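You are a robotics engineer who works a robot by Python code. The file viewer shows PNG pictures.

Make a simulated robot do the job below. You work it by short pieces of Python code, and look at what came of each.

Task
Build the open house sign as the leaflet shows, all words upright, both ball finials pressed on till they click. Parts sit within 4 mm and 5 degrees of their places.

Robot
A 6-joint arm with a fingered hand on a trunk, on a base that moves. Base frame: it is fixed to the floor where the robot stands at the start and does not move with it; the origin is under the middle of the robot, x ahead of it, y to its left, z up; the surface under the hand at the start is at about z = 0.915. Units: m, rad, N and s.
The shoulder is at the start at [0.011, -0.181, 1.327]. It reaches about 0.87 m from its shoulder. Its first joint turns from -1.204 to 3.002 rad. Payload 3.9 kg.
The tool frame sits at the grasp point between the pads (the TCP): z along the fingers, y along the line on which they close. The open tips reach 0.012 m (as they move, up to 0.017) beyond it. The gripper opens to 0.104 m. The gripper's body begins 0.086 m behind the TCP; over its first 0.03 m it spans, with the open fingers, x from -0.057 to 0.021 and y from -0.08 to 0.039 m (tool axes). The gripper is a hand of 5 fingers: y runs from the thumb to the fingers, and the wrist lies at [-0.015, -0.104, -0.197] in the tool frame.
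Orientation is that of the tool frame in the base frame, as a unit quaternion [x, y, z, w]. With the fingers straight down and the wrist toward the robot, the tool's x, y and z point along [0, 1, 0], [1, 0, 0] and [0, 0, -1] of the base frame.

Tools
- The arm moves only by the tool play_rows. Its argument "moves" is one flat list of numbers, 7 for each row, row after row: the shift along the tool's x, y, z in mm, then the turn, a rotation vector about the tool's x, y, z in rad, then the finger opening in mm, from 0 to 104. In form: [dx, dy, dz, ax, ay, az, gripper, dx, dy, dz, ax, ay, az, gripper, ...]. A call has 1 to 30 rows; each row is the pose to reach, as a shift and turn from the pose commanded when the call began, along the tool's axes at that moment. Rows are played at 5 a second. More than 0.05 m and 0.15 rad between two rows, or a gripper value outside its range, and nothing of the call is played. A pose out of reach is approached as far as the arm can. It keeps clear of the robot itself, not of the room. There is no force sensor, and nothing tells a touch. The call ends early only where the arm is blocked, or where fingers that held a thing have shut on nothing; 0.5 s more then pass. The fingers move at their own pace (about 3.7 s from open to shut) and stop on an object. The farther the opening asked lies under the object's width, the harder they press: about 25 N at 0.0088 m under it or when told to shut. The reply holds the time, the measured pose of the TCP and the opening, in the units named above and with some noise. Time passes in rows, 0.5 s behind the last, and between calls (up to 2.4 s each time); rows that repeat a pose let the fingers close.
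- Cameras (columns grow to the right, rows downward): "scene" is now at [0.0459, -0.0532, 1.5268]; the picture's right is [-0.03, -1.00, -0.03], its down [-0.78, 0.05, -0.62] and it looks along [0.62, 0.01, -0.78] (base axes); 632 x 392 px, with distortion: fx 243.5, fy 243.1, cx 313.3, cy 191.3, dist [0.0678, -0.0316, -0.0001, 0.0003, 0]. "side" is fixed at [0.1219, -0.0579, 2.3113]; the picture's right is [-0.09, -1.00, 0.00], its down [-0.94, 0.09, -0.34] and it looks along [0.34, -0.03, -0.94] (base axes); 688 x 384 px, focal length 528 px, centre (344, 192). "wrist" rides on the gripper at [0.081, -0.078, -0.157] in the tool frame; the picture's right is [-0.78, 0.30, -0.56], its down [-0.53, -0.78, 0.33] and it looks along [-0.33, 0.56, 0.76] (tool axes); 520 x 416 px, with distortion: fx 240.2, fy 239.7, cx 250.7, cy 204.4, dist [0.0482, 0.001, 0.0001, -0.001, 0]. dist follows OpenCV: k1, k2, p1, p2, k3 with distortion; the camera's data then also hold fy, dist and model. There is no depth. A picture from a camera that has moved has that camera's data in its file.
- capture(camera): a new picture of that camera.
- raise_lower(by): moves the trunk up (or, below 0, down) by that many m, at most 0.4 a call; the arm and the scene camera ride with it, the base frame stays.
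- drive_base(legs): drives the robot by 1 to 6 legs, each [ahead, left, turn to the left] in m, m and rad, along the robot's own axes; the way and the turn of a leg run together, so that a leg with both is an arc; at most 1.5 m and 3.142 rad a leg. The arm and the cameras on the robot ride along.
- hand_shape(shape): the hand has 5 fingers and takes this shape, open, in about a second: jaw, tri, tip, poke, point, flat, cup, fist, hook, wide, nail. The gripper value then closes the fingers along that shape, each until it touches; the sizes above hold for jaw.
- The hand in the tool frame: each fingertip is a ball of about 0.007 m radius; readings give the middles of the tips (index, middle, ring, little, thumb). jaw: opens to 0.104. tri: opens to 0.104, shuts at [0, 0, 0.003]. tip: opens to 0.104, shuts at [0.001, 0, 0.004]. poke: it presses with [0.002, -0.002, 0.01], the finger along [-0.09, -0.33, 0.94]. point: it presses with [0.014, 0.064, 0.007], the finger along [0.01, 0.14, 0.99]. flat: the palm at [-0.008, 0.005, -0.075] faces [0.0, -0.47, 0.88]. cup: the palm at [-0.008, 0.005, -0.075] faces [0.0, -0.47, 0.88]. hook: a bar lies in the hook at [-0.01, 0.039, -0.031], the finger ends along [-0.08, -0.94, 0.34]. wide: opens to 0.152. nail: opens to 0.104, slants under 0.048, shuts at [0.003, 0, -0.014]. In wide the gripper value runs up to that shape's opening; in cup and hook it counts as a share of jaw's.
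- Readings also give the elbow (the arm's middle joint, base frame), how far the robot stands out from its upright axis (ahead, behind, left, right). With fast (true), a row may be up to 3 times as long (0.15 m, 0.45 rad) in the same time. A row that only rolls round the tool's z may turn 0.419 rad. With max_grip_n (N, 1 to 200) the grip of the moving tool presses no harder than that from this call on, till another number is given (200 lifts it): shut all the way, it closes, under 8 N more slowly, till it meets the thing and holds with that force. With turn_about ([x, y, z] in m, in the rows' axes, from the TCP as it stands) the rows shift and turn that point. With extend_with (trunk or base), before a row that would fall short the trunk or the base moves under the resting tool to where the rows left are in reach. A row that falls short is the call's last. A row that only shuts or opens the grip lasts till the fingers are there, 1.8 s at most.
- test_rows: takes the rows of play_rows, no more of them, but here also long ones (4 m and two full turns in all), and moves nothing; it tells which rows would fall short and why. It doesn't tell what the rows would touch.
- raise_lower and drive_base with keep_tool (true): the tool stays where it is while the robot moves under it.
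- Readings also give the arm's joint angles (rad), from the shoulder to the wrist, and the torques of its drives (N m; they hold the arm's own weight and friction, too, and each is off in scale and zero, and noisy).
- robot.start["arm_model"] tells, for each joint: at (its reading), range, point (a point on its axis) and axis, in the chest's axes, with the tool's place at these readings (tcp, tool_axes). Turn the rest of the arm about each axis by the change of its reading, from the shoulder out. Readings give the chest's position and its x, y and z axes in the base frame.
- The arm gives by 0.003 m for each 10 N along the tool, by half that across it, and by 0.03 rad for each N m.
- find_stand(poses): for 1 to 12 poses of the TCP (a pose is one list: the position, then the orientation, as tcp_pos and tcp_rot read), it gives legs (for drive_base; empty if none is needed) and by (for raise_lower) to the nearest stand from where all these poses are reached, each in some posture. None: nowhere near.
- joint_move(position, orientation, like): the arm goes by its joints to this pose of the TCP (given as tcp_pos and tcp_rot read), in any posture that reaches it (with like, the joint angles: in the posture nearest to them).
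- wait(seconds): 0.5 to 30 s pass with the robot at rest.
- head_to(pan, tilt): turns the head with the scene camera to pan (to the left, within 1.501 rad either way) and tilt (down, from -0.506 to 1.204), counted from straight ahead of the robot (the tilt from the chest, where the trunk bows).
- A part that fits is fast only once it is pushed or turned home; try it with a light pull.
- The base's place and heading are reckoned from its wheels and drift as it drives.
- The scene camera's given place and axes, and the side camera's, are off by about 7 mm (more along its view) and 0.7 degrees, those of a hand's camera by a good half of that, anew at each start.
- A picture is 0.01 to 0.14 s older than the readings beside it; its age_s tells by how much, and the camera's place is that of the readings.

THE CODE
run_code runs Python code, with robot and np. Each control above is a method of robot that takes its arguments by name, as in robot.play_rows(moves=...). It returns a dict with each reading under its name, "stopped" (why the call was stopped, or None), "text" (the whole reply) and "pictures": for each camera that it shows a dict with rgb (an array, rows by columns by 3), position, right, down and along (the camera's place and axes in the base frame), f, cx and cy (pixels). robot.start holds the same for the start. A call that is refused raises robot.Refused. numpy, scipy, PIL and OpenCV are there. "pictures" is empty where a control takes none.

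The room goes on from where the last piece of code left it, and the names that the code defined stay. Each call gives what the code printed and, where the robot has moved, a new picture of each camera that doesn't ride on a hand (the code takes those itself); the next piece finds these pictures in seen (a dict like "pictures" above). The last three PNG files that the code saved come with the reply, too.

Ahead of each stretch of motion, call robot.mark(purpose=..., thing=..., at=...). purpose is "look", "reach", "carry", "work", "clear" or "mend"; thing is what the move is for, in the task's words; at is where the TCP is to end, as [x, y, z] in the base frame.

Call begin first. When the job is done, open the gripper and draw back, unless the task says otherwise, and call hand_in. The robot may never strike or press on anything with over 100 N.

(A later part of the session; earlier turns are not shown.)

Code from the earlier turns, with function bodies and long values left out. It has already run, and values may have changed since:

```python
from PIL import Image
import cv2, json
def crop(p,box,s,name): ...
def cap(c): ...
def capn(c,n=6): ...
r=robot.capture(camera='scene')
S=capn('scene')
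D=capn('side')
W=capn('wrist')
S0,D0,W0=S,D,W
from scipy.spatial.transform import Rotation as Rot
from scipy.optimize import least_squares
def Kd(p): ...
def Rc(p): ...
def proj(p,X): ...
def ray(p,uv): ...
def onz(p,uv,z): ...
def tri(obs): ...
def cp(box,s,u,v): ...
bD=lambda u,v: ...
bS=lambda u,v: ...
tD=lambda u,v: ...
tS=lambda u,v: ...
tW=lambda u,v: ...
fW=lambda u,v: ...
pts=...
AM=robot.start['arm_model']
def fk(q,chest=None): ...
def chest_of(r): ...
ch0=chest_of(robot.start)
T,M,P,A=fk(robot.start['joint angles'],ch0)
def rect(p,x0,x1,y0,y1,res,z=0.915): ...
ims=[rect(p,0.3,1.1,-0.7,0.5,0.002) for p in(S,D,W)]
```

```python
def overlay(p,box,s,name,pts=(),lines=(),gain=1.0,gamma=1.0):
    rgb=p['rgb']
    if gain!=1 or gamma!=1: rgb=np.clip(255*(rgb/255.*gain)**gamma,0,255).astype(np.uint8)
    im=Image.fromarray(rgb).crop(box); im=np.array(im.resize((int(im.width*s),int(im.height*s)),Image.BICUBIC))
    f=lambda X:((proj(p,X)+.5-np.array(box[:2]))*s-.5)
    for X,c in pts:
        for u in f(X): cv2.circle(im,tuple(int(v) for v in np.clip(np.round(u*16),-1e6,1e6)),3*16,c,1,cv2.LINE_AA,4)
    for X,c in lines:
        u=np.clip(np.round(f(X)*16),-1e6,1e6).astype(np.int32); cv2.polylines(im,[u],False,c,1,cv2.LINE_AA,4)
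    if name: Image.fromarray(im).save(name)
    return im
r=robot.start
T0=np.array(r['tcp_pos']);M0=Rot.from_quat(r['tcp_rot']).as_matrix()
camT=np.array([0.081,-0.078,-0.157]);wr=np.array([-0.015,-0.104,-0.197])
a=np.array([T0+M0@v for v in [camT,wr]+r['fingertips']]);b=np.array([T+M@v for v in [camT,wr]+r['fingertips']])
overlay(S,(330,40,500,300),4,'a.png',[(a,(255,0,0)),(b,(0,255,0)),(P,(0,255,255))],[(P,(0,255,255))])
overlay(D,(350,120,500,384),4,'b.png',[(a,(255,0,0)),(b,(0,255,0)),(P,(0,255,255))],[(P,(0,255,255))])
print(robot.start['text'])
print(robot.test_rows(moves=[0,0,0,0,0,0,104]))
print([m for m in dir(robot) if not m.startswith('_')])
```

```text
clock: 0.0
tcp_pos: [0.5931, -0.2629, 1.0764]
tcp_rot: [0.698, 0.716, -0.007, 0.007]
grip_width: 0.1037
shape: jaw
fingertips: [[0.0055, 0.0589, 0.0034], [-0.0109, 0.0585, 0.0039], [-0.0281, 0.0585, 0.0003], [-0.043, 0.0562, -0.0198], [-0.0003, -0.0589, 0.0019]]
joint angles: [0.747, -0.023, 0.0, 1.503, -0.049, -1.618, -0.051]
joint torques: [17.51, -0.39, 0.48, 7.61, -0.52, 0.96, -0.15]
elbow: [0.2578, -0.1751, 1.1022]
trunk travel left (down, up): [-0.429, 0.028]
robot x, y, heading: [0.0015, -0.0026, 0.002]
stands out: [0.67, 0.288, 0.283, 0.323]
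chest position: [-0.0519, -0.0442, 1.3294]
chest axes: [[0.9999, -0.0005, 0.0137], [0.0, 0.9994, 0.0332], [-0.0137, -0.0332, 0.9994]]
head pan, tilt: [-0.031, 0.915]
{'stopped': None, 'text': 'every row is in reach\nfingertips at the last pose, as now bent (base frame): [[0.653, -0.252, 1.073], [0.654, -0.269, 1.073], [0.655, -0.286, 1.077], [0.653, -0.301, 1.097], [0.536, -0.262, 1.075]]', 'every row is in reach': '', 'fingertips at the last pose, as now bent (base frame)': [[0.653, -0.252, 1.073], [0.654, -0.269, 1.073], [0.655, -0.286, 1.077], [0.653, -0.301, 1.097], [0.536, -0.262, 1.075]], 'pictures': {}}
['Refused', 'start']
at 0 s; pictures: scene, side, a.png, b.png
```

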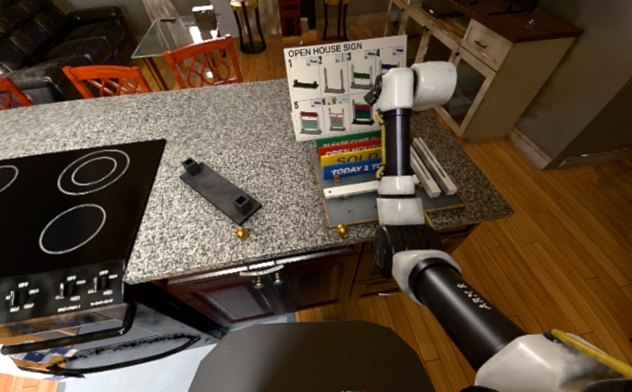

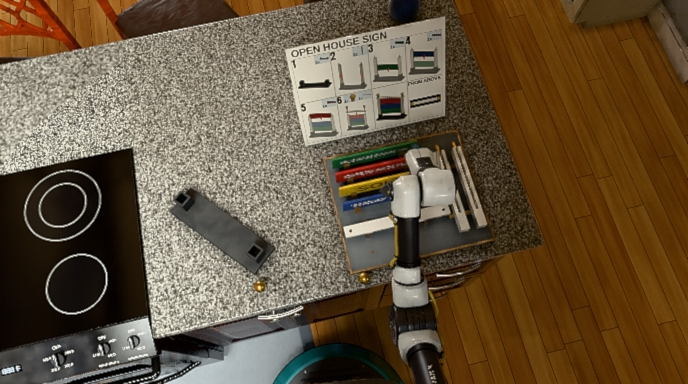

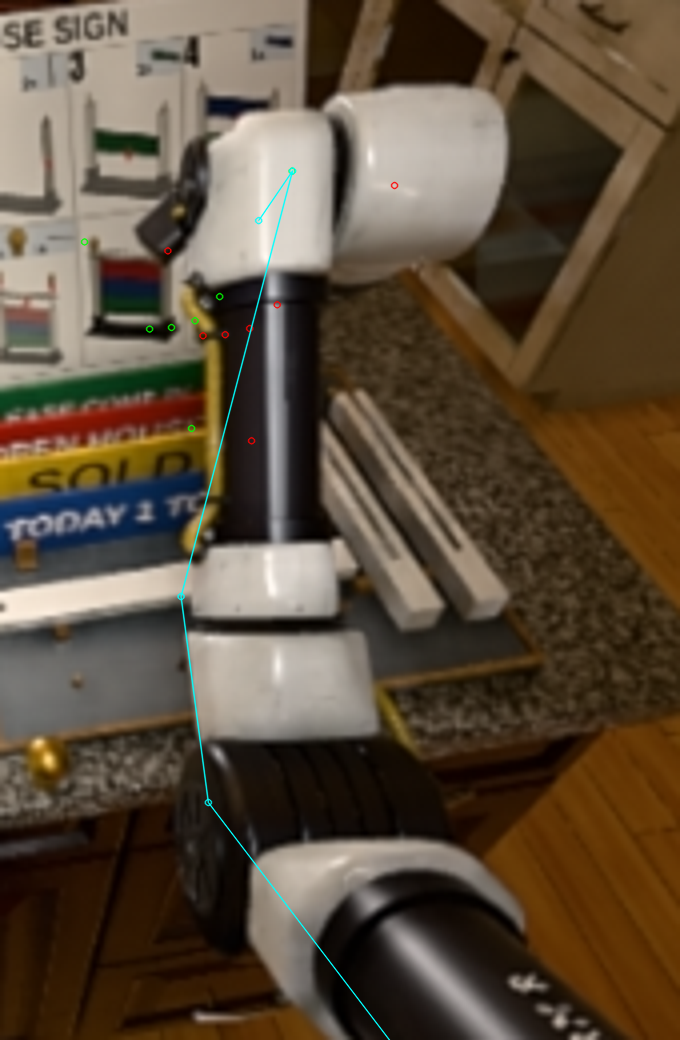

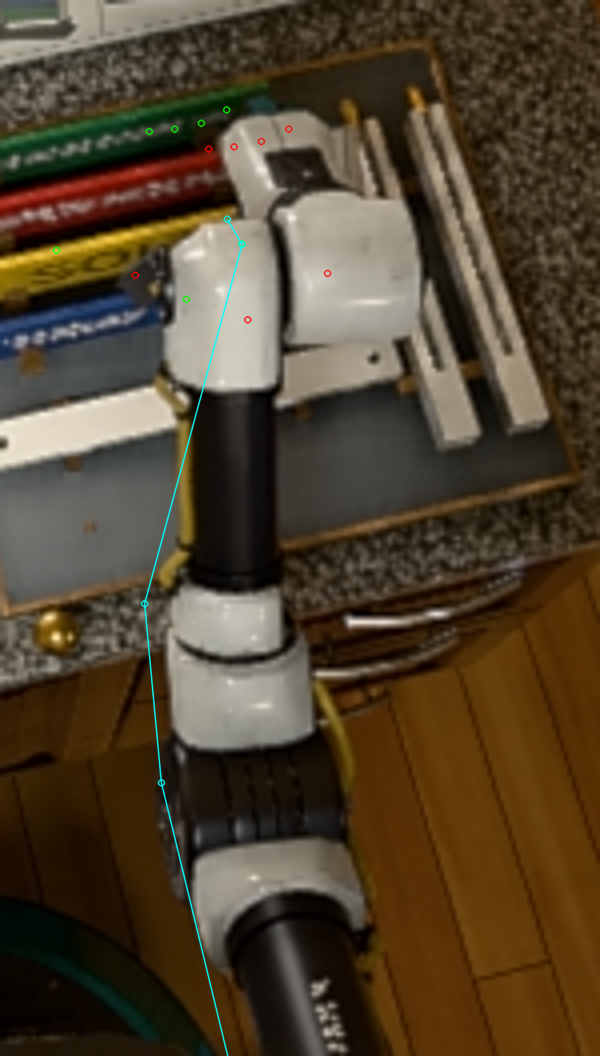

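```python
ps=[cap('wrist') for _ in range(5)]
print(np.array([p['position'] for p in ps]),np.array([p['along'] for p in ps]), np.std([p['rgb'].astype(float) for p in ps],0).mean())
from scipy import ndimage as ndi
GX0,GX1,GY0,GY1,RES=0.25,1.15,-0.68,0.62,0.001
def granite(p):
    g=np.log(p['rgb'].astype(np.float32).mean(2)+8)
    hp=g-cv2.GaussianBlur(g,(0,0),2.0)
    e=ndi.median_filter(np.abs(hp),9)
    c=cv2.GaussianBlur(p['rgb'].astype(np.float32),(0,0),1.5); sat=(c.max(2)-c.min(2))/(c.max(2)+5)
    m=(e>0.035)&(sat<0.5)
    return ndi.binary_opening(ndi.binary_closing(m,iterations=2),iterations=4)
def rectg(p,z):
    xs=np.arange(GX1,GX0,-RES);ys=np.arange(GY1,GY0,-RES)
    Y,X=np.meshgrid(ys,xs);Pp=np.c_[X.ravel(),Y.ravel(),np.full(X.size,z)]
    uv=proj(p,Pp);c=(Pp-p['position'])@Rc(p)
    uv[(c[:,2]<0.02)|(np.hypot(c[:,0],c[:,1])>1.55*c[:,2])]=-100
    uv=uv.reshape(*X.shape,2).astype(np.float32)
    g=np.log(p['rgb'].astype(np.float32).mean(2)+8)
    G=cv2.remap(g,uv[...,0],uv[...,1],cv2.INTER_CUBIC,borderMode=cv2.BORDER_REPLICATE)
    m=cv2.remap(granite(p).astype(np.uint8),uv[...,0],uv[...,1],cv2.INTER_NEAREST)>0
    G=cv2.GaussianBlur(G,(0,0),1.3)-cv2.GaussianBlur(G,(0,0),7)
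    return G,m
def match(pa,pb,z,h=24,srch=30,step=36,thr=0.45,ra=None,rb=None):
    Ga,ma=ra or rectg(pa,z);Gb,mb=rb or rectg(pb,z);out=[]
    for i in range(h+srch,Ga.shape[0]-h-srch,step):
        for j in range(h+srch,Ga.shape[1]-h-srch,step):
            if ma[i-h:i+h+1,j-h:j+h+1].mean()<0.9 or mb[i-h:i+h+1,j-h:j+h+1].mean()<0.8: continue
            R=cv2.matchTemplate(Gb[i-h-srch:i+h+srch+1,j-h-srch:j+h+srch+1],Ga[i-h:i+h+1,j-h:j+h+1],cv2.TM_CCOEFF_NORMED)
            a,b=np.unravel_index(R.argmax(),R.shape)
            if R[a,b]<thr or a in(0,2*srch) or b in(0,2*srch): continue
            da=.5*(R[a-1,b]-R[a+1,b])/(R[a-1,b]-2*R[a,b]+R[a+1,b]);db=.5*(R[a,b-1]-R[a,b+1])/(R[a,b-1]-2*R[a,b]+R[a,b+1])
            Xa=np.array([GX1-i*RES,GY1-j*RES,z]);Xb=Xa-RES*np.array([a+da-srch,b+db-srch,0])
            out.append(np.r_[proj(pa,Xa)[0],proj(pb,Xb)[0],Xa[:2],(Xb-Xa)[:2]*1000,R[a,b]])
    return np.array(out).reshape(-1,9)
import time;t=time.time()
m1=match(S0,D0,0.915);m2=match(W0,D0,0.915,h=18,step=16)
print(time.time()-t,len(m1),len(m2));print(m1[::8,4:]);print(m2[::3,4:])
```

```text
[[ 0.5134 -0.182   1.2325]
 [ 0.5134 -0.182   1.2325]
 [ 0.5134 -0.182   1.2325]
 [ 0.5134 -0.182   1.2325]
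 [ 0.5134 -0.182   1.2325]] [[ 0.5644 -0.334  -0.7549]
 [ 0.5644 -0.334  -0.7549]
 [ 0.5644 -0.334  -0.7549]
 [ 0.5644 -0.334  -0.7549]
 [ 0.5644 -0.334  -0.7549]] 4.71817773088762
1.7895011901855469 339 100
[[  1.096    0.566   -0.9856 -19.72     0.608 ]
 [  1.096    0.278    0.6053 -16.615    0.6166]
 [  1.06     0.53    -1.     -18.9023   0.5752]
 [  1.06     0.242    1.9758 -16.2677   0.6999]
 [  1.024    0.566   -0.1141 -19.4637   0.6571]
 [  1.024    0.278    0.4529 -16.8726   0.5862]
 [  1.024   -0.118  -18.255  -21.7894   0.6427]
 [  0.988    0.314    1.3711 -16.7979   0.5855]
 [  0.988    0.026  -27.0116 -17.0326   0.4802]
 [  0.952    0.458   -0.1562 -18.7724   0.7027]
 [  0.952    0.17     1.1718 -15.9886   0.6733]
 [  0.916    0.566    0.9836 -19.3321   0.6616]
 [  0.916    0.278    0.6875 -17.2186   0.7011]
 [  0.916   -0.154   18.2132  14.227    0.477 ]
 [  0.88     0.314    0.4402 -17.0878   0.6958]
 [  0.88     0.026   -0.066  -15.6662   0.6425]
 [  0.844    0.422    0.3119 -17.8662   0.7005]
 [  0.844    0.134    1.6723 -15.7142   0.7592]
 [  0.844   -0.154  -17.0118 -11.625    0.5248]
 [  0.808    0.35     0.0429 -17.3596   0.7579]
 [  0.808    0.062    1.8569 -15.5018   0.7522]
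 [  0.772    0.422    0.4247 -18.1277   0.7214]
 [  0.772    0.134    1.0331 -15.8362   0.8247]
 [  0.736    0.386    1.1912 -17.7445   0.6788]
 [  0.736    0.098    1.921  -15.2822   0.7665]
 [  0.7      0.278    0.8696 -16.7059   0.8667]
 [  0.7     -0.01     2.2838 -15.025    0.8337]
 [  0.664    0.206    1.1508 -15.9598   0.8967]
 [  0.664   -0.406   22.2023   5.9918   0.6433]
 [  0.628    0.17     1.2591 -15.8281   0.8661]
 [  0.628   -0.514    2.7792 -14.5664   0.892 ]
 [  0.592    0.026    1.3818 -14.8513   0.8936]
 [  0.556    0.35     0.7511 -16.8948   0.8659]
 [  0.556   -0.478  -20.5507   2.8778   0.78  ]
 [  0.52     0.026    1.7948 -14.6732   0.9317]
 [  0.52    -0.442  -14.3709   1.6851   0.6587]
 [  0.484    0.026    1.7244 -14.5091   0.9363]
 [  0.448    0.242    1.6198 -15.8084   0.8741]
 [  0.412    0.386    1.981  -17.836    0.9604]
 [  0.412    0.062    2.1185 -14.7142   0.9594]
 [  0.376    0.278    2.3025 -16.4923   0.957 ]
 [  0.376   -0.082    1.7212 -13.5241   0.7988]
 [  0.34     0.17     2.6747 -15.3988   0.9272]]
[[  1.038   -0.228   24.3166  -7.9552   0.7021]
 [  0.958   -0.34    11.1191 -12.9436   0.5014]
 [  0.894   -0.228  -27.6978  -3.7272   0.7971]
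 [  0.878   -0.308  -21.2304   4.1598   0.6198]
 [  0.862   -0.292   12.7207  11.4353   0.6459]
 [  0.846   -0.308   -7.9577  -0.4795   0.7177]
 [  0.83    -0.148   28.0976  -7.1222   0.5848]
 [  0.83    -0.308    4.8606 -28.6338   0.8141]
 [  0.814   -0.148   -2.2084  15.6139   0.6228]
 [  0.814   -0.276    1.969   -4.6274   0.8987]
 [  0.814   -0.324    2.0862  -4.551    0.8972]
 [  0.814   -0.372    6.5223  -2.6839   0.4759]
 [  0.798    0.028    5.0271  -0.6227   0.8176]
 [  0.798   -0.1      2.1017  -4.5898   0.7194]
 [  0.798   -0.18     2.5912  -3.9828   0.8754]
 [  0.798   -0.228    2.825   -4.5559   0.8857]
 [  0.782    0.028    4.765   -0.6585   0.8757]
 [  0.782   -0.068    3.508   -2.4377   0.85  ]
 [  0.782   -0.116    3.0382  -3.3672   0.8715]
 [  0.782   -0.164    3.0641  -3.6882   0.8148]
 [  0.766    0.012    4.4662  -1.0931   0.8834]
 [  0.766   -0.036    4.0024  -2.0105   0.844 ]
 [  0.75     0.012    4.2657  -1.0308   0.9175]
 [  0.75    -0.036    4.6754  -1.696    0.7344]
 [  0.734   -0.02     3.6934  -1.8507   0.9244]
 [  0.718   -0.02     3.4988  -1.9615   0.9219]
 [  0.702   -0.02     3.2637  -1.8786   0.9187]
 [  0.686   -0.036    3.072   -2.0477   0.7845]
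 [  0.622   -0.532    1.565   -2.3534   0.8933]
 [  0.606   -0.532    1.8135  -2.1772   0.9399]
 [  0.59    -0.532    1.9369  -1.9997   0.9498]
 [  0.574   -0.468    7.9369   7.9526   0.6725]
 [  0.558   -0.484   22.4507  28.06     0.8251]
 [  0.542   -0.516   10.9252  28.2969   0.6513]]
at 0 s; pictures: none, as the robot has not moved
```

```python
from scipy.sparse import lil_matrix
VIEWS={}   # name -> dict(raw, cam, stand)
MATCH={}
CAL={'scene':np.zeros(6),'side':np.zeros(6),'wrist':np.zeros(6),'z':np.zeros(1)}
def addview(name,p,cam,stand):
    VIEWS[name]=dict(raw=p,cam=cam,stand=stand); CAL.setdefault('v_'+name,np.zeros(6))
    if cam!='side' and stand>0: CAL.setdefault('s%d'%stand,CAL.get('s%d'%(stand-1),np.zeros(3)).copy())
PIV=np.array([0.3,0.0,0])
def standT(stand,cal=None):
    s=(cal or CAL).get('s%d'%stand,np.zeros(3)); c,n=np.cos(s[2]),np.sin(s[2])
    R=np.array([[c,-n,0],[n,c,0],[0,0,1]]); return R,PIV-R@PIV+np.array([s[0],s[1],0])
def V(name,cal=None):
    cal=cal or CAL; v=VIEWS[name]; p=dict(v['raw']); R=Rc(p); e=cal[v['cam']]+(cal['v_'+name] if v['cam']!='side' else 0)
    pos=p['position']+R@e[:3]; R=R@Rot.from_rotvec(e[3:]).as_matrix()
    if v['cam']!='side':
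        Rs,ts=standT(v['stand'],cal); pos=Rs@pos+ts; R=Rs@R
    p.update(position=pos,right=R[:,0],down=R[:,1],along=R[:,2],R=R); return p
def ZT(cal=None): return 0.915+(cal or CAL)['z'][0]
def camrays(name,uv):
    p=VIEWS[name]['raw']; return np.atleast_2d(ray(p,uv))@Rc(p)
from matplotlib.path import Path as MP
```

```text
Traceback (most recent call last):
  File "code9", line 22, in <module>
    from matplotlib.path import Path as MP
ModuleNotFoundError: No module named 'matplotlib'
at 0 s; pictures: none, as the robot has not moved
```

```python
def inpoly(P,poly,m=0): 
    poly=np.array(poly,np.float32); return np.array([cv2.pointPolygonTest(poly,(float(x),float(y)),True)>-m for x,y in P],bool)
def clean(m,tol=2.0):
    if len(m)==0: return m
    X=m[:,4:6]
    bad=inpoly(X,[[0.39,-0.1],[0.45,-0.5],[0.785,-0.46],[0.735,-0.055]],0.008)|inpoly(X,[[0.78,-0.005],[0.83,-0.43],[1.2,-0.48],[1.2,0.05]],0.0)|inpoly(X,[[0.606,0.385],[0.672,0.325],[0.48,0.095],[0.412,0.155]],0.02)|(X[:,1]>0.42+(X[:,0]-0.3)*0.14)&(X[:,0]<0.86)|(X[:,0]<0.345-0.135*X[:,1])
    m=m[~bad]
    if len(m)<8: return m[:0]
    H,inl=cv2.findHomography(m[:,4:6]*1000,m[:,4:6]*1000+m[:,6:8],cv2.RANSAC,tol)
    if H is None or inl.sum()<8: return m[:0]
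    return m[inl.ravel()>0]
def addmatch(a,b,nmax=80,**k):
    m=clean(match(V(a),V(b),ZT(),**k))
    if len(m)==0: print(a,b,'none');return
    print(a,b,len(m),'shift',m[:,6:8].mean(0),m[:,6:8].std(0))
    if len(m)>nmax: m=m[np.linspace(0,len(m)-1,nmax).astype(int)]
    MATCH[(a,b)]=(camrays(a,m[:,:2]),camrays(b,m[:,2:4]))
POINTS={}
def sig(k):
    if k in('scene','side'): return np.array([.005,.005,.008,.008,.008,.008])
    if k=='wrist': return np.array([.003,.003,.004,.005,.005,.005])
    if k=='z': return np.array([.004])
    if k.startswith('v_'): return np.array([.0003]*3+[.0012]*3)
    return np.array([.03,.03,.04])
def solve(keys=None,verbose=True):
    keys=keys or [k for k in CAL if not(k.startswith('v_') and VIEWS[k[2:]]['cam']=='side')]
    sz=[len(CAL[k]) for k in keys];off=np.r_[0,np.cumsum(sz)];sg=np.concatenate([sig(k) for k in keys])
    act=lambda n:any(k in keys for k in('z',VIEWS[n]['cam'],'v_'+n,'s%d'%VIEWS[n]['stand']))
    MM={k:v for k,v in MATCH.items() if act(k[0]) or act(k[1])}
    PP={k:[(n,camrays(n,uv)[0]) for n,uv in o] for k,o in POINTS.items()}
    names={n for k in MM for n in k}|{n for o in PP.values() for n,_ in o}
    def res(x,rep=False):
        cal=dict(CAL);cal.update({k:x[off[i]:off[i+1]]*sg[off[i]:off[i+1]] for i,k in enumerate(keys)})
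        vs={n:V(n,cal) for n in names};z=ZT(cal);out=[x]
        def hit(n,r):
            d=r@vs[n]['R'].T;t=(z-vs[n]['position'][2])/d[:,2:3];return vs[n]['position'][:2]+d[:,:2]*t,t/vs[n]['f']/np.abs(d[:,2:3])**.5
        for (a,b),(ra,rb) in MM.items():
            (A,sa),(B,sb)=hit(a,ra),hit(b,rb);e=(A-B)/(0.15*np.hypot(sa,sb))
            out.append((e/(1+(e/2)**2)**.25).ravel())
            if rep: print('  ',a,b,len(A),'rms mm',np.round(np.sqrt(((A-B)**2).mean())*1000,2),end=';')
        for k,o in PP.items():
            Ms=[];
            for n,r in o: v=vs[n]['R']@r;Ms.append((np.eye(3)-np.outer(v,v),vs[n]['position']))
            X=np.linalg.solve(sum(M for M,_ in Ms),sum(M@c for M,c in Ms))
            out+= [M@(X-c)/0.001 for M,c in Ms]
        return np.concatenate(out)
    x0=np.concatenate([CAL[k] for k in keys])/sg
    s=least_squares(res,x0,method='trf',max_nfev=25,diff_step=None)
    sd=np.sqrt(np.diag(np.linalg.inv(s.jac.T@s.jac)))*sg
    if verbose: res(s.x,True);print()
    for i,k in enumerate(keys):
        CAL[k]=s.x[off[i]:off[i+1]]*sg[off[i]:off[i+1]]
        if verbose and (not k.startswith('v_') or verbose==2): print(k,np.round(CAL[k]*1000,1),'+-',np.round(sd[off[i]:off[i+1]]*1000,1))
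addview('S0',S0,'scene',0);addview('D0',D0,'side',0);addview('W0',W0,'wrist',0)
addmatch('S0','D0',150);addmatch('W0','D0',h=16,step=12)
nm={id(S0):'S0',id(D0):'D0',id(W0):'W0'}
POINTS={k:[(nm[id(p)],uv) for p,uv in o] for k,o in pts.items()}
solve()
for k,o in POINTS.items(): print(k,*tri([(V(n),uv) for n,uv in o]))
```

```text
S0 D0 274 shift [  1.3138 -16.4892] [0.8282 1.3972]
W0 D0 115 shift [ 3.2026 -2.365 ] [1.0019 1.2352]
   S0 D0 150 rms mm 0.35;   W0 D0 80 rms mm 0.28;
scene [1.9 2.  4.5 5.6 2.8 1.7] +- [2.6 2.3 3.7 1.7 2.6 3.1]
side [ 2.7  4.  -1.   2.7 -8.6  4. ] +- [3.6 3.9 6.7 3.  2.7 3.5]
wrist [ 0.2 -2.6 -1.1  5.1 -8.5  8.5] +- [2.4 2.5 2.9 2.5 2.2 3. ]
z [-0.1] +- [3.1]
sockL [0.6323 0.3451 0.9751] [0.6, 0.6]
sockR [0.468 0.154 0.975] [0.0, 0.0]
c1 [0.6182 0.3923 0.9245] [0.8, 0.8]
c2 [0.6777 0.3321 0.9317] [0.3, 0.3]
c3 [0.485  0.1073 0.9258] [0.9, 0.9]
c4 [0.4184 0.1631 0.9251] [0.2, 0.2]
ball1 [0.3809 0.1489 0.9433] [0.0, 0.0]
ball2 [ 0.3778 -0.1232  0.9396] [0.2, 0.2]
hole1 [ 0.5068 -0.1007  0.9455] [0.4, 0.4]
grA [ 0.5251 -0.398   0.959 ] [0.7, 0.5, 0.4]
grB [ 0.5311 -0.4454  0.9582] [0.3, 0.9, 0.9]
greenTL [ 0.7004 -0.0684  0.9884] [0.1, 0.3, 0.4]
redTL [ 0.6578 -0.0743  0.99  ] [0.5, 0.6, 1.0]
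yelTL [ 0.6149 -0.0797  0.9895] [0.7, 0.5, 1.1]
blueTL [ 0.5746 -0.0867  0.9857] [0.3, 0.3]
pinA [ 0.7381 -0.3699  0.9399] [0.9, 0.9]
pinB [ 0.745  -0.4189  0.9381] [1.2, 1.2]
trayNL [ 0.3969 -0.092   0.9236] [0.3, 0.3]
trayNR [ 0.4497 -0.4847  0.9262] [0.2, 0.2]
at 0 s; pictures: none, as the robot has not moved
```

```python
def Rz(a): return Rot.from_rotvec([0,0,a]).as_matrix()
TH=np.radians(7.7);RT=Rz(TH)
def tr(X): return np.array(X)@RT   # to tray axes
d,s_,w=V('D0'),V('S0'),V('W0')
print('A foot top corners',tr(onz(d,[tD(872,663),tD(930,651)],.958)),tr(onz(s_,[tS(893,514),tS(952,501)],.958)))
print('B foot top corners',tr(onz(d,[tD(979,640),tD(1034,627)],.958)),tr(onz(s_,[tS(1008,492),tS(1065,481)],.958)))
print('A head',tr(onz(w,[tW(390,163),tW(452,190)],.958)),'B head',tr(onz(d,[tD(822,170),tD(872,157)],.958)),tr(onz(s_,[tS(765,128),tS(812,121)],.958)))
print('A edges wrist',tr(onz(w,[tW(258,1070),tW(347,1070),tW(425,1070),tW(500,1070),tW(312,905),tW(335,907),tW(465,940),tW(487,941)],.958)))
print('A foot bottom',tri([(d,tD(868,677)),(s_,tS(878,546))]),'B',tri([(d,tD(972,652)),(s_,tS(990,528))]))
print('board right top',tr(onz(w,[tW(328,100),tW(301,250),tW(262,422)],.989)))
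print('board right bottom',tr(onz(w,[tW(172,300),tW(130,452)],.927)))
for k in('greenTL','redTL','yelTL','blueTL','grA','grB','pinA','pinB','hole1'): print(k,tr(tri([(V(n),uv) for n,uv in POINTS[k]])[0]))
print('rail',tr(onz(d,[tD(213,664),tD(770,537),tD(168,642),tD(188,706),tD(815,559)],.9455)))
def boxl(c,R,lo,hi,col=(255,0,0)):
    L=[]
    for ax in range(3):
        o=[i for i in range(3) if i!=ax]
        for a in(lo,hi):
            for b in(lo,hi):
                X=np.zeros((8,3));X[:,ax]=np.linspace(lo[ax],hi[ax],8);X[:,o[0]]=a[o[0]];X[:,o[1]]=b[o[1]];L.append((np.array(c)+X@R.T,col))
    return L
# stove and counter
print('counter edge',onz(d,[[158,339],[350,292],[541,244]],.915))
crop(D0,(0,270,420,384),3,'a.png');crop(S0,(0,240,440,392),3,'b.png')
```

```text
A foot top corners [[ 0.4188 -0.4504  0.958 ]
 [ 0.4182 -0.4771  0.958 ]] [[ 0.4162 -0.4504  0.958 ]
 [ 0.4181 -0.4762  0.958 ]]
B foot top corners [[ 0.4181 -0.4997  0.958 ]
 [ 0.4183 -0.5253  0.958 ]] [[ 0.4182 -0.4999  0.958 ]
 [ 0.4193 -0.5246  0.958 ]]
A head [[ 0.6533 -0.4502  0.958 ]
 [ 0.6552 -0.4762  0.958 ]] B head [[ 0.6536 -0.4996  0.958 ]
 [ 0.6546 -0.5244  0.958 ]] [[ 0.6554 -0.5015  0.958 ]
 [ 0.6554 -0.5255  0.958 ]]
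A edges wrist [[ 0.4374 -0.4545  0.958 ]
 [ 0.4396 -0.4788  0.958 ]
 [ 0.4418 -0.5016  0.958 ]
 [ 0.444  -0.5252  0.958 ]
 [ 0.4666 -0.4626  0.958 ]
 [ 0.4671 -0.4693  0.958 ]
 [ 0.4664 -0.5106  0.958 ]
 [ 0.4672 -0.5179  0.958 ]]
A foot bottom (array([ 0.4757, -0.3938,  0.9325]), [0.3, 0.3]) B (array([ 0.4829, -0.4425,  0.9319]), [0.2, 0.2])
board right top [[ 0.643  -0.4034  0.989 ]
 [ 0.5992 -0.4045  0.989 ]
 [ 0.5553 -0.4033  0.989 ]]
board right bottom [[ 0.5959 -0.4038  0.927 ]
 [ 0.5522 -0.403   0.927 ]]
greenTL [ 0.6849 -0.1616  0.9884]
redTL [ 0.6419 -0.1617  0.99  ]
yelTL [ 0.5987 -0.1614  0.9895]
blueTL [ 0.5578 -0.1629  0.9857]
grA [ 0.467  -0.4648  0.959 ]
grB [ 0.4667 -0.5126  0.9582]
pinA [ 0.6818 -0.4655  0.9399]
pinB [ 0.6822 -0.5149  0.9381]
hole1 [ 0.4887 -0.1677  0.9455]
rail [[ 0.4888 -0.1673  0.9455]
 [ 0.489  -0.4268  0.9455]
 [ 0.5034 -0.15    0.9455]
 [ 0.4724 -0.152   0.9455]
 [ 0.4743 -0.4435  0.9455]]
counter edge [[ 0.2749  0.4175  0.915 ]
 [ 0.3472 -0.0846  0.915 ]
 [ 0.4266 -0.6126  0.915 ]]
at 0 s; pictures: a.png, b.png
```

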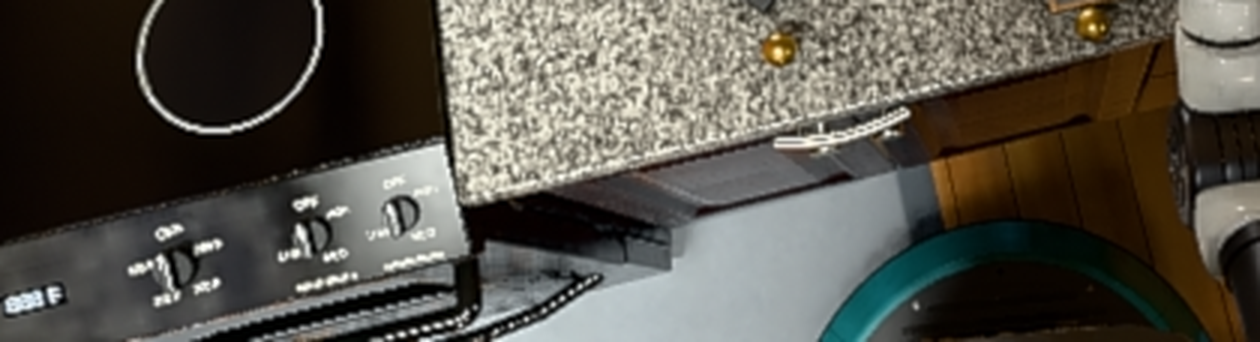

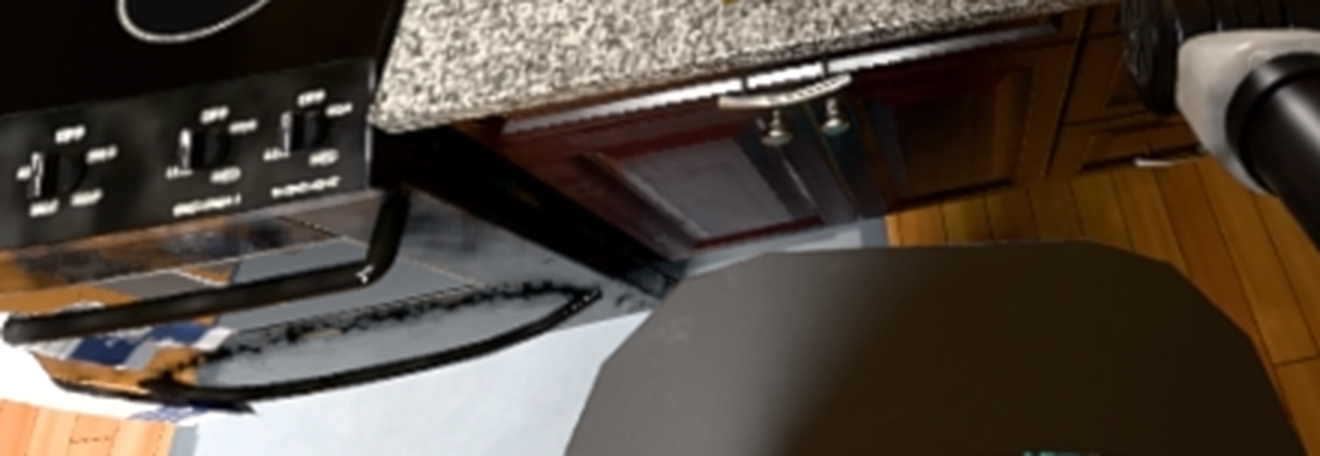

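```python
print('oven handle',tri([(d,[465/3,270+318/3]),(s_,[368/3,240+272/3])]),'panel',tri([(d,[468/3,270+255/3]),(s_,[372/3,240+188/3])]),'drawer',tri([(d,[778/3,270+143/3]),(s_,[722/3,240+103/3])]))
import copy
AM0=copy.deepcopy(robot.start['arm_model']);AM=copy.deepcopy(AM0)
c,C=ch0
toC=lambda X:(np.array(X)-c)@C
AM['tcp']=toC(T0);AM['tool_axes']=(C.T@M0).T
AM['point'][5]=toC(T0+M0@np.array([-0.015,-0.1044,-0.1973]));AM['point'][6]=toC(T0+M0@np.array([-0.015,-0.0714,-0.1533]))
AM['axis'][5]=C.T@M0@np.array([-0.9986,-0.0407,0.0307]);AM['axis'][6]=C.T@M0@np.array([0,0.6019,0.7987])
AM['point'][4]=np.array(AM0['point'][4])+[0,-0.035,0]
print(AM['axis'][5],AM['axis'][6],np.dot(AM['axis'][5],AM['axis'][4]),np.dot(AM0['axis'][5],AM0['axis'][4]))
SL=np.array([0.6323,0.3451,0.975]);SR=np.array([0.468,0.154,0.975]);U=(SL-SR)/np.linalg.norm(SL-SR);UP=np.array([0,0,1.])
print(U,np.linalg.norm(SL-SR))
def postR(p,g,a,sgn):
    z=-g*np.cos(a)-p*np.sin(a);x=sgn*(p*np.cos(a)-g*np.sin(a));return np.array([x,np.cross(z,x),z]).T
pose=lambda T,M:[float(v) for v in np.r_[T,Rot.from_matrix(M).as_quat()]]
for adeg in(15,30,45):
  for sgn in(1,-1):
    a=np.radians(adeg);h=0.15
    pk=pose(RT@np.array([0.418+h,-0.49,0.948]),postR(RT[:,0],UP,a,sgn))
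    pr=pose(SR+UP*(h-0.02),postR(UP,U,a,sgn));pl=pose(SL+UP*(h-0.02),postR(UP,-U,a,sgn))
    print(adeg,sgn,[robot.find_stand(poses=[q])['text'].replace('\n',' ') for q in(pk,pr,pl)])
```

```text
oven handle (array([0.1916, 0.4638, 0.7952]), [0.4, 0.4]) panel (array([0.2403, 0.4376, 0.8675]), [0.5, 0.5]) drawer (array([0.3176, 0.1727, 0.8102]), [0.3, 0.3])
[-0.0149 -0.9995  0.0225] [ 0.5909 -0.027  -0.8064] -0.020198217773888298 -6.419999999998756e-06
[0.6519 0.7583 0.    ] 0.2520192452968622
15 1 ['legs: [[0.075, -0.075, 0.0], [0.0, 0.0, 0.262]] by: -0.2', 'legs: [[0.075, -0.075, 0.0], [0.0, 0.0, 1.571]] by: 0.0', 'legs: [[0.0, 0.15, 0.0], [0.0, 0.0, 0.524]] by: 0.0']
15 -1 ['legs: [[0.075, -0.225, 0.0], [0.0, 0.0, 0.524]] by: -0.2', 'legs: [[0.0, 0.225, 0.0], [0.0, 0.0, 0.524]] by: -0.3', 'legs: [[0.0, 0.075, 0.0], [0.0, 0.0, 0.524]] by: -0.2']
30 1 ['legs: [[0.075, -0.075, 0.0], [0.0, 0.0, 0.524]] by: -0.2', 'legs: [[0.0, 0.15, 0.0], [0.0, 0.0, 1.047]] by: -0.1', 'legs: [[0.0, 0.15, 0.0], [0.0, 0.0, 0.524]] by: 0.0']
30 -1 ['legs: [[0.075, -0.3, 0.0], [0.0, 0.0, 0.524]] by: -0.3', 'legs: [[-0.075, 0.375, 0.0], [0.0, 0.0, 0.262]] by: -0.1', 'legs: [[0.0, 0.15, 0.0], [0.0, 0.0, 0.524]] by: -0.1']
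45 1 ['legs: [[0.075, -0.15, 0.0], [0.0, 0.0, 0.524]] by: -0.3', 'legs: [[0.0, 0.075, 0.0], [0.0, 0.0, 1.047]] by: -0.1', 'legs: [[0.0, 0.15, 0.0], [0.0, 0.0, 0.524]] by: 0.0']
45 -1 ['legs: [[0.075, -0.3, 0.0], [0.0, 0.0, 0.524]] by: -0.3', 'legs: [[-0.075, 0.375, 0.0], [0.0, 0.0, 0.262]] by: 0.0', 'legs: [[0.0, 0.075, 0.0], [0.0, 0.0, 1.047]] by: 0.0']
at 0 s; pictures: scene, side
```

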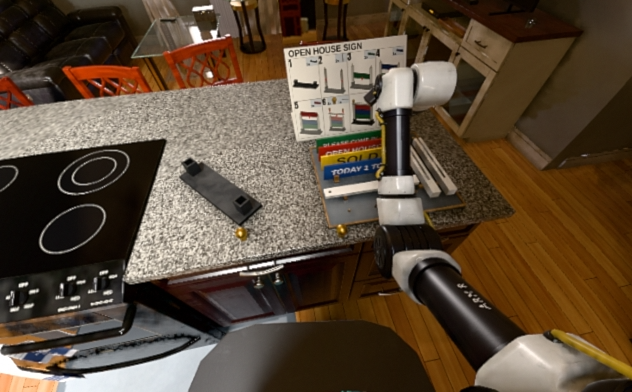

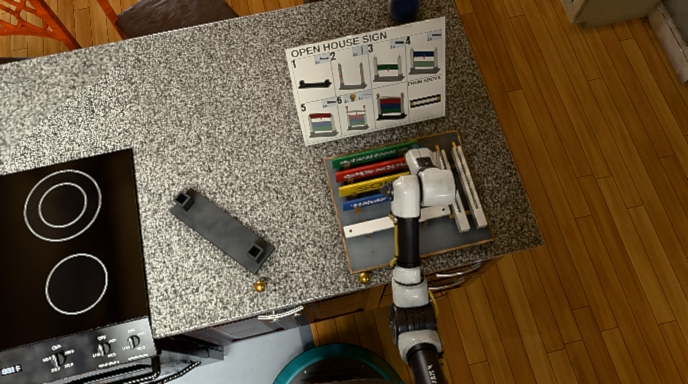

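```python
AM=copy.deepcopy(AM0);cn=C.T@c
AM['tcp']=c+C@np.array(AM0['tcp'])-cn;AM['point']=[c+C@np.array(p)-cn for p in AM0['point']]
AM['axis']=[C@np.array(a) for a in AM0['axis']];AM['tool_axes']=[C@np.array(a) for a in AM0['tool_axes']]
q0=np.array(robot.start['joint angles']);T,M,P,A=fk(q0,ch0);print(cn,T,Rot.from_matrix(M).as_quat());print(np.array(AM['point']))
RNG=np.array(AM['range']);J=[0,1,3,4,5,6]
_ax=np.array([a/max(np.linalg.norm(a),1e-9) for a in AM['axis']]);_pt=np.array(AM['point']);_K=[np.cross(np.eye(3),a) for a in _ax];_K2=[k@k for k in _K];_M=Rot.from_matrix(np.array(AM['tool_axes']).T).as_matrix();I3=np.eye(3)
def fk(q,chest):
    t,R=chest;P=np.zeros((7,3));A=np.zeros((7,3))
    for i in range(7):
        P[i]=R@_pt[i]+t;A[i]=R@_ax[i]
        if i!=2:
            a=q[i]-AM['at'][i];R=R@(I3+np.sin(a)*_K[i]+(1-np.cos(a))*_K2[i]);t=P[i]-R@_pt[i]
    return R@AM['tcp']+t,R@_M,P,A
def rv(M): return cv2.Rodrigues(M)[0].ravel()
def ik(T,M,chest,q,it=40,lim=True):
    q=np.array(q,float)
    for _ in range(it):
        t,m,P,A=fk(q,chest);e=np.r_[T-t,0.25*rv(M@m.T)];n=np.linalg.norm(e)
        if n<1e-4: break
        Jm=np.c_[np.cross(A[J],t-P[J]),0.25*A[J]].T
        dq=Jm.T@np.linalg.solve(Jm@Jm.T+(1e-5+0.02*n)*0.1*np.eye(6),e);dq*=min(1,0.5/np.abs(dq).max());q[J]+=dq
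        if lim: q=np.clip(q,RNG[:,0],RNG[:,1])
    return q,n
def chest_at(x,y,h,dz=0): return np.array([x,y,dz])+Rz(h)@cn,Rz(h)
def marg(q): return min((q-RNG[:,0])[J].min(),(RNG[:,1]-q)[J].min())
SEEDS=[[0.7,0.3,0,1.2,r,b,t] for r in(-1.6,0,1.6) for b in(-1.4,1.4) for t in(-1.6,1.6)]
def iks(T,M,ch):
    out=[]
    for s in SEEDS:
        q,n=ik(T,M,ch,s,30)
        if n<1e-3 and not any(np.abs(q-o).max()<.1 for o in out): out.append(q)
    return out
print(fk(q0,ch0)[0])
for adeg in(0,15,30):
  for sgn in(1,-1):
    a=np.radians(adeg)
    for st in[(0,0,0,0),(0.04,-0.2,0,0),(0.04,-0.2,0.5,0),(0.04,-0.3,0.5,-.1)]:
        print(adeg,sgn,st,[np.round(q,2) for q in iks(RT@np.array([0.418+.15,-0.5125,0.948]),postR(RT[:,0],UP,a,sgn),chest_at(*st) if any(st) else ch0)])
```

```text
[-0.0337 -0.      1.3308] [ 0.5961 -0.2627  1.0732] [ 0.698   0.716  -0.0076  0.0055]
[[ 0.0437 -0.1117 -0.0028]
 [ 0.0436 -0.1814 -0.0027]
 [ 0.1108 -0.1792 -0.0757]
 [ 0.2898 -0.1741 -0.2258]
 [ 0.3841 -0.1732 -0.1883]
 [ 0.5438 -0.2347 -0.0578]
 [ 0.5761 -0.2361 -0.1024]]
[ 0.5961 -0.2627  1.0732]
0 1 (0, 0, 0, 0) [array([ 1.19,  0.25,  0.  ,  0.29,  2.58,  1.29, -1.84])]
0 1 (0.04, -0.2, 0, 0) [array([ 0.77, -0.18,  0.  ,  0.87, -0.78, -1.62,  1.51]), array([ 0.74, -0.  ,  0.  ,  1.18,  2.48,  1.77, -1.89])]
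0 1 (0.04, -0.2, 0.5, 0) [array([ 0.36,  0.41,  0.  ,  1.47, -0.28, -1.98,  1.66])]
0 1 (0.04, -0.3, 0.5, -0.1) []
0 -1 (0, 0, 0, 0) []
0 -1 (0.04, -0.2, 0, 0) []
0 -1 (0.04, -0.2, 0.5, 0) [array([ 0.33,  0.94,  0.  ,  1.29,  1.52, -1.61, -1.37]), array([ 0.41,  0.93,  0.  ,  0.81, -1.68,  1.63,  1.34])]
0 -1 (0.04, -0.3, 0.5, -0.1) [array([ 0.5 ,  0.85,  0.  ,  1.57,  1.46, -1.76, -0.99]), array([-0.93,  2.16,  0.  ,  1.36,  0.07,  0.9 ,  1.09]), array([ 0.55,  0.86,  0.  ,  1.13, -1.76,  1.74,  1.73])]
15 1 (0, 0, 0, 0) []
15 1 (0.04, -0.2, 0, 0) [array([ 1.1 , -0.17,  0.  ,  0.24, -0.72, -1.62,  1.58]), array([ 1.01, -0.02,  0.  ,  0.68,  2.44,  1.79, -1.9 ])]
15 1 (0.04, -0.2, 0.5, 0) []
15 1 (0.04, -0.3, 0.5, -0.1) []
15 -1 (0, 0, 0, 0) []
15 -1 (0.04, -0.2, 0, 0) []
15 -1 (0.04, -0.2, 0.5, 0) [array([ 0.7 ,  0.76,  0.  ,  0.84,  1.22, -1.94, -1.43]), array([ 0.83,  0.82,  0.  ,  0.31, -2.11,  1.83,  1.24])]
15 -1 (0.04, -0.3, 0.5, -0.1) [array([ 0.79,  0.75,  0.  ,  0.8 , -1.96,  1.98,  1.72])]
30 1 (0, 0, 0, 0) []
30 1 (0.04, -0.2, 0, 0) []
30 1 (0.04, -0.2, 0.5, 0) []
30 1 (0.04, -0.3, 0.5, -0.1) []
30 -1 (0, 0, 0, 0) []
30 -1 (0.04, -0.2, 0, 0) []
30 -1 (0.04, -0.2, 0.5, 0) []
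30 -1 (0.04, -0.3, 0.5, -0.1) []
at 0 s; pictures: none, as the robot has not moved
```

```python
NC=np.array([0.989,0.146]);TC=np.array([-0.146,0.989])
def base_ok(x,y):
    n=NC@[x,y];t=TC@[x,y]
    if n>0.031: return False
    dn=0.257-n; dt=max(0,0.41-t)
    return np.hypot(dn,dt)>0.32
def qual(q): return min(marg(q),abs(q[5])-0.25,(q[3]-0.35),1.35-q[1])
def search(poses,stands,seeds,top=8,ref=(0,0,0,0),cap_=0.25):
    out=[]
    for st in stands:
        if not base_ok(*st[:2]): continue
        ch=chest_at(*st);sh=ch[0]+ch[1]@_pt[1]
        if any(np.linalg.norm(T+M@wr-sh)>0.64 for T,M in poses): continue
        for s in seeds:
            q=s;m=9;qs=[]
            for T,M in poses:
                q,n=ik(T,M,ch,q,25)
                if n>1e-3: m=-1;break
                m=min(m,qual(q));qs.append(q)
            if m>0:
                cost=np.hypot(st[0]-ref[0],st[1]-ref[1])+0.3*abs(st[2]-ref[2])+abs(st[3]-ref[3])
                out.append((min(m,cap_)-0.2*cost,m,st,qs));break
    out.sort(key=lambda o:-o[0])
    for o in out[:top]: print('  m %.2f'%o[1],np.round(o[2],2),np.round(o[3][0],2),np.round(o[3][-1],2),'elb',np.round(fk(o[3][0],chest_at(*o[2]))[2][3],2))
    return out
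def grid(ns,ts,hs,dzs): return [(*(NC*n+TC*t),h,dz) for n in ns for t in ts for h in hs for dz in dzs]
t=time.time()
for adeg in(0,):
    a=np.radians(adeg);h=0.15
    for sgn,yy in((1,-0.4635),(1,-0.5125),(-1,-0.4635),(-1,-0.5125)):
        T=RT@np.array([0.418+h,yy,0.948]);M=postR(RT[:,0],UP,a,sgn);print('pick',adeg,sgn,yy)
        search([(T,M),(T+UP*0.08,M)],grid([0,.03],np.arange(-.45,.01,.05),np.arange(-.3,.8,.15),[0,-.1]),[[.7,.2,0,1,0,-1.5,1.5*sgn]],4)
    for nme,sgn,Sx,g in(('SL',1,SL,-U),('SL',-1,SL,-U),('SR',-1,SR,U)):
        T=Sx+UP*(h-0.05);M=postR(UP,g,a,sgn);print('place',nme,adeg,sgn)
        search([(T,M),(T+UP*0.09,M)],grid([-.15,-.07,0,.03],np.arange(0,.6,.08),np.arange(-.2,1.4,.2),[0,-.1]),[[.7,.2,0,1,r,-1.,1.5*sgn] for r in(-1.3,0,1.3)],5)
print(time.time()-t)
```

```text
pick 0 1 -0.4635
  m 0.34 [0.03 0.   0.   0.  ] [ 0.81  0.1   0.    0.82 -0.56 -1.49  1.38] [ 0.87  0.11  0.    0.97 -0.56 -1.67  1.25] elb [ 0.3  -0.21  1.12]
  m 0.31 [ 0.   -0.    0.15  0.  ] [ 0.79  0.25  0.    0.82 -0.46 -1.52  1.42] [ 0.85  0.27  0.    0.97 -0.46 -1.7   1.3 ] elb [ 0.29 -0.22  1.12]
  m 0.32 [ 0.01 -0.05  0.    0.  ] [ 0.89  0.    0.    0.67 -0.64 -1.48  1.47] [ 0.94  0.    0.    0.84 -0.64 -1.66  1.34] elb [ 0.29 -0.23  1.14]
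  m 0.27 [ 0.04 -0.05  0.    0.  ] [ 0.76  0.01  0.    0.92 -0.63 -1.57  1.4 ] [ 0.83  0.01  0.    1.06 -0.64 -1.74  1.27] elb [ 0.3  -0.23  1.11]
pick 0 1 -0.5125
  m 0.31 [0.03 0.   0.   0.  ] [ 0.88  0.18  0.    0.66 -0.52 -1.39  1.36] [ 0.93  0.19  0.    0.85 -0.5  -1.58  1.24] elb [ 0.31 -0.24  1.14]
  m 0.31 [ 0.   -0.    0.15  0.  ] [ 0.86  0.32  0.    0.66 -0.43 -1.41  1.39] [ 0.9   0.35  0.    0.85 -0.41 -1.6   1.28] elb [ 0.31 -0.24  1.15]
  m 0.33 [ 0.04 -0.05  0.    0.  ] [ 0.81  0.1   0.    0.82 -0.57 -1.5   1.38] [ 0.87  0.1   0.    0.98 -0.56 -1.67  1.25] elb [ 0.3  -0.26  1.12]
  m 0.30 [0.03 0.   0.15 0.  ] [ 0.71  0.36  0.    0.92 -0.36 -1.52  1.36] [ 0.77  0.38  0.    1.07 -0.36 -1.7   1.26] elb [ 0.31 -0.25  1.11]
pick 0 -1 -0.4635
  m 0.27 [ 0.04 -0.09  0.45  0.  ] [ 0.39  0.95  0.    1.17  1.51 -1.68 -1.5 ] [ 0.4   1.08  0.    1.31  1.66 -1.74 -1.34] elb [ 0.34 -0.45  1.16]
  m 0.31 [ 0.05 -0.14  0.45  0.  ] [ 0.33  0.91  0.    1.34  1.5  -1.64 -1.35] [ 0.37  1.04  0.    1.47  1.64 -1.69 -1.21] elb [ 0.34 -0.5   1.14]
  m 0.32 [ 0.06 -0.19  0.45  0.  ] [ 0.32  0.83  0.    1.47  1.44 -1.63 -1.23] [ 0.37  0.96  0.    1.59  1.57 -1.69 -1.08] elb [ 0.34 -0.53  1.13]
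  m 0.28 [ 0.07 -0.24  0.45  0.  ] [ 0.33  0.73  0.    1.56  1.34 -1.65 -1.13] [ 0.4   0.83  0.    1.68  1.47 -1.72 -0.97] elb [ 0.35 -0.55  1.1 ]
pick 0 -1 -0.5125
  m 0.27 [ 0.05 -0.14  0.45  0.  ] [ 0.38  0.95  0.    1.18  1.52 -1.68 -1.49] [ 0.4   1.08  0.    1.32  1.66 -1.73 -1.34] elb [ 0.35 -0.5   1.16]
  m 0.31 [ 0.06 -0.19  0.45  0.  ] [ 0.33  0.91  0.    1.35  1.5  -1.64 -1.35] [ 0.36  1.04  0.    1.48  1.64 -1.68 -1.2 ] elb [ 0.34 -0.55  1.14]
  m 0.32 [ 0.07 -0.24  0.45  0.  ] [ 0.32  0.83  0.    1.48  1.44 -1.63 -1.23] [ 0.37  0.96  0.    1.6   1.57 -1.68 -1.08] elb [ 0.35 -0.58  1.13]
  m 0.28 [ 0.07 -0.29  0.45  0.  ] [ 0.33  0.72  0.    1.57  1.34 -1.65 -1.13] [ 0.4   0.83  0.    1.69  1.47 -1.72 -0.97] elb [ 0.35 -0.6   1.1 ]
place SL 0 1
  m 0.29 [ 0.   0.   1.  -0.1] [ 0.42  0.04  0.    1.47 -1.23 -0.83  2.71] [ 0.56  0.01  0.    1.59 -1.06 -0.94  2.39] elb [0.26 0.04 0.94]
  m 0.28 [-0.01  0.08  0.8  -0.1 ] [ 0.38 -0.07  0.    1.54 -1.16 -0.67  2.56] [ 0.53 -0.12  0.    1.67 -0.95 -0.82  2.21] elb [0.21 0.08 0.93]
  m 0.33 [ 0.03  0.    1.   -0.1 ] [ 0.37 -0.03  0.    1.55 -1.27 -0.84  2.67] [ 0.52 -0.06  0.    1.68 -1.1  -0.95  2.35] elb [0.26 0.04 0.93]
  m 0.29 [-0.08  0.07  0.8  -0.1 ] [ 0.54  0.05  0.    1.28 -1.16 -0.61  2.71] [ 0.66  0.02  0.    1.42 -0.91 -0.75  2.35] elb [0.2  0.08 0.96]
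  m 0.36 [-0.01  0.08  1.   -0.1 ] [ 0.25  0.2   0.    1.7  -1.02 -0.88  2.64] [ 0.41  0.19  0.    1.84 -0.84 -1.03  2.33] elb [0.26 0.05 0.92]
place SL 0 -1
  m 0.32 [0.03 0.   0.6  0.  ] [ 0.56  0.03  0.    1.38  1.33 -0.96 -2.69] [ 0.63  0.01  0.    1.55  1.16 -1.04 -2.42] elb [ 0.31 -0.03  1.06]
  m 0.25 [0.02 0.08 0.4  0.  ] [ 0.6  -0.03  0.    1.32  1.37 -1.13 -2.76] [ 0.66 -0.05  0.    1.5   1.25 -1.19 -2.5 ] elb [0.29 0.01 1.07]
  m 0.36 [0.  0.  0.8 0. ] [ 0.5   0.32  0.    1.43  1.51 -0.82 -2.64] [ 0.56  0.33  0.    1.6   1.32 -0.88 -2.34] elb [ 0.33 -0.07  1.07]
  m 0.28 [-0.01  0.08  0.6   0.  ] [ 0.56  0.24  0.    1.36  1.55 -1.   -2.72] [ 0.61  0.25  0.    1.55  1.41 -1.04 -2.44] elb [ 0.3  -0.02  1.07]
  m 0.36 [0.02 0.08 0.6  0.  ] [ 0.46  0.22  0.    1.52  1.5  -0.98 -2.64] [ 0.53  0.23  0.    1.69  1.35 -1.03 -2.36] elb [ 0.31 -0.03  1.05]
place SR 0 -1
  m 0.28 [-0.15  0.54  0.4  -0.1 ] [ 0.89  0.41  0.    0.63 -1.31 -1.71  0.01] [ 0.98  0.44  0.    0.76 -1.36 -1.71 -0.21] elb [0.21 0.36 1.06]
  m 0.19 [-0.14  0.46  0.4  -0.1 ] [ 0.88  0.28  0.    0.7  -1.4  -1.82 -0.03] [ 0.98  0.3   0.    0.82 -1.46 -1.82 -0.25] elb [0.22 0.32 1.05]
  m 0.18 [-0.15  0.54  0.6   0.  ] [ 0.61  0.59  0.    0.63 -1.05 -1.75  0.22] [ 0.61  0.67  0.    0.88 -1.05 -1.83 -0.04] elb [0.21 0.35 1.12]
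  m 0.17 [-0.15  0.54  0.6  -0.1 ] [ 0.62  0.68  0.    0.9  -1.05 -1.83 -0.06] [ 0.74  0.73  0.    1.   -1.1  -1.84 -0.28] elb [0.22 0.33 1.04]
  m 0.16 [-0.22  0.45  0.8  -0.1 ] [ 0.82  0.72  0.    0.53 -1.08 -1.83  0.08] [ 0.9   0.77  0.    0.67 -1.16 -1.85 -0.14] elb [0.22 0.33 1.08]
5.9123523235321045
at 0 s; pictures: none, as the robot has not moved
```

```python
LAST=dict(robot.start);STAND=0;GRIP=104.;LOG=[dict(robot.start)]
def upd(r,show=True):
    global LAST
    LAST=r;LOG.append({k:v for k,v in r.items() if k!='pictures'})
    if show: print('t',r.get('clock'),'stop',r['stopped'],'tcp',cur()[0],'w',r['grip_width'],'q',r['joint angles'],'tau',r['joint torques'])
    return r
def cur():
    Rs,ts=standT(STAND);return Rs@np.array(LAST['tcp_pos'])+ts,Rs@Rot.from_quat(LAST['tcp_rot']).as_matrix()
def curchest():
    Rs,ts=standT(STAND);c,C=chest_of(LAST);return Rs@c+ts,Rs@Rot.from_matrix(C).as_matrix()
def path(wps,v=0.035,w=0.11,start=None,g0=None,blend=0.35,ease=True,gs=5.5):
    # wps: (T,M,grip[,v]); returns list of (T,M,g), corners rounded, eased ends
    T,M=start or cur();g=GRIP if g0 is None else g0;F=[];sub=20
    qprev=Rot.from_matrix(M).as_quat();F.append(np.r_[T,qprev,g])
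    for wp in wps:
        T1,M1,g1=wp[:3];vv=wp[3] if len(wp)>3 else v;r=rv(M.T@M1)
        n=max(1,int(round(sub*max(np.linalg.norm(T1-T)/vv,np.linalg.norm(r)/w,abs(g1-g)/gs))))
        for i in range(1,n+1):
            s=i/n;q=Rot.from_matrix(M@Rot.from_rotvec(r*s).as_matrix()).as_quat();q*=np.sign(q@qprev);qprev=q
            F.append(np.r_[T+(T1-T)*s,q,g+(g1-g)*s])
        T,M,g=np.array(T1),M1,g1
    F=np.array(F);k=int(sub*(2 if len(F)>3*sub else 1)) if ease else 1
    Fp=np.r_[np.repeat(F[:1],k-1,0),F,np.repeat(F[-1:],k-1,0)];cs=np.cumsum(np.r_[np.zeros((1,8)),Fp],0);G=(cs[k:]-cs[:-k])/k
    n=max(1,int(np.ceil((len(G)-1)/sub)));G=G[np.round(np.linspace(0,len(G)-1,n+1)[1:]).astype(int)]
    return [(f[:3],Rot.from_quat(f[3:7]).as_matrix(),float(np.clip(f[7],0,104))) for f in G]
def rows(P,ref=None):
    T,M=ref or cur();out=[]
    for T1,M1,g in P: out+=[*(M.T@(T1-T)*1000),*rv(M.T@M1),round(g,2)]
    return [float(x) for x in out]
def test(P,ref=None): print(len(P),'rows:',robot.test_rows(moves=rows(P,ref))['text'].split('fingertips')[0])
CMD=None
def play(P,ref=None,**k):
    global GRIP,CMD
    assert len(P)<=30,len(P)
    r=robot.play_rows(moves=rows(P,ref),**k);GRIP=P[-1][2];CMD=(P[-1][0].copy(),P[-1][1].copy());upd(r)
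    T,M=cur();print('   err mm',np.round((T-CMD[0])*1000,1),'deg',np.round(np.degrees(rv(M@CMD[1].T)),2));return r
def sim(P,ch=None,q=None,step=3):
    ch=ch or curchest();q=np.array(LAST['joint angles']) if q is None else q
    for i,(T,M,*_) in enumerate(P):
        q,n=ik(T,M,ch,q)
        if i%step==0 or i==len(P)-1 or n>1e-3: print(i,np.round(T,3),np.round(q,2),'m %.2f'%marg(q),'FAIL %.3f'%n if n>1e-3 else '','elbow',np.round(fk(q,ch)[2][3],2))
    return q
def mark(p,t,at): robot.mark(purpose=p,thing=t,at=[float(x) for x in at])
GA=RT@np.array([0.418+.15,-0.4635,0.950]);MA=postR(RT[:,0],UP,0,1)
P1=path([(GA+UP*0.065,MA,38)]);sim(P1);test(P1+[(GA,MA,38)]);sim([(GA,MA)],q=np.array([.8,.1,0,.8,-.5,-1.5,1.4]))
```

```text
0 [ 0.594 -0.265  1.075] [ 0.74 -0.02  0.    1.52 -0.07 -1.62 -0.03] m 0.38  elbow [ 0.24 -0.21  1.1 ]
3 [ 0.6   -0.288  1.063] [ 0.74 -0.03  0.    1.44 -0.24 -1.56  0.21] m 0.37  elbow [ 0.24 -0.21  1.1 ]
6 [ 0.607 -0.314  1.05 ] [ 0.76 -0.03  0.    1.31 -0.42 -1.53  0.5 ] m 0.37  elbow [ 0.24 -0.21  1.11]
9 [ 0.614 -0.34   1.037] [ 0.83 -0.02  0.    1.11 -0.55 -1.53  0.82] m 0.38  elbow [ 0.26 -0.21  1.12]
12 [ 0.62  -0.366  1.024] [ 0.93  0.    0.    0.84 -0.64 -1.54  1.16] m 0.40  elbow [ 0.28 -0.22  1.15]
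15 [ 0.625 -0.383  1.015] [ 1.05  0.02  0.    0.57 -0.66 -1.53  1.41] m 0.42  elbow [ 0.3  -0.23  1.19]
17 rows: every row is in reach

0 [ 0.625 -0.383  0.95 ] [ 1.06  0.02  0.    0.33 -0.68 -1.35  1.55] m 0.30  elbow [ 0.3  -0.23  1.19]
at 0 s; pictures: scene, side
```

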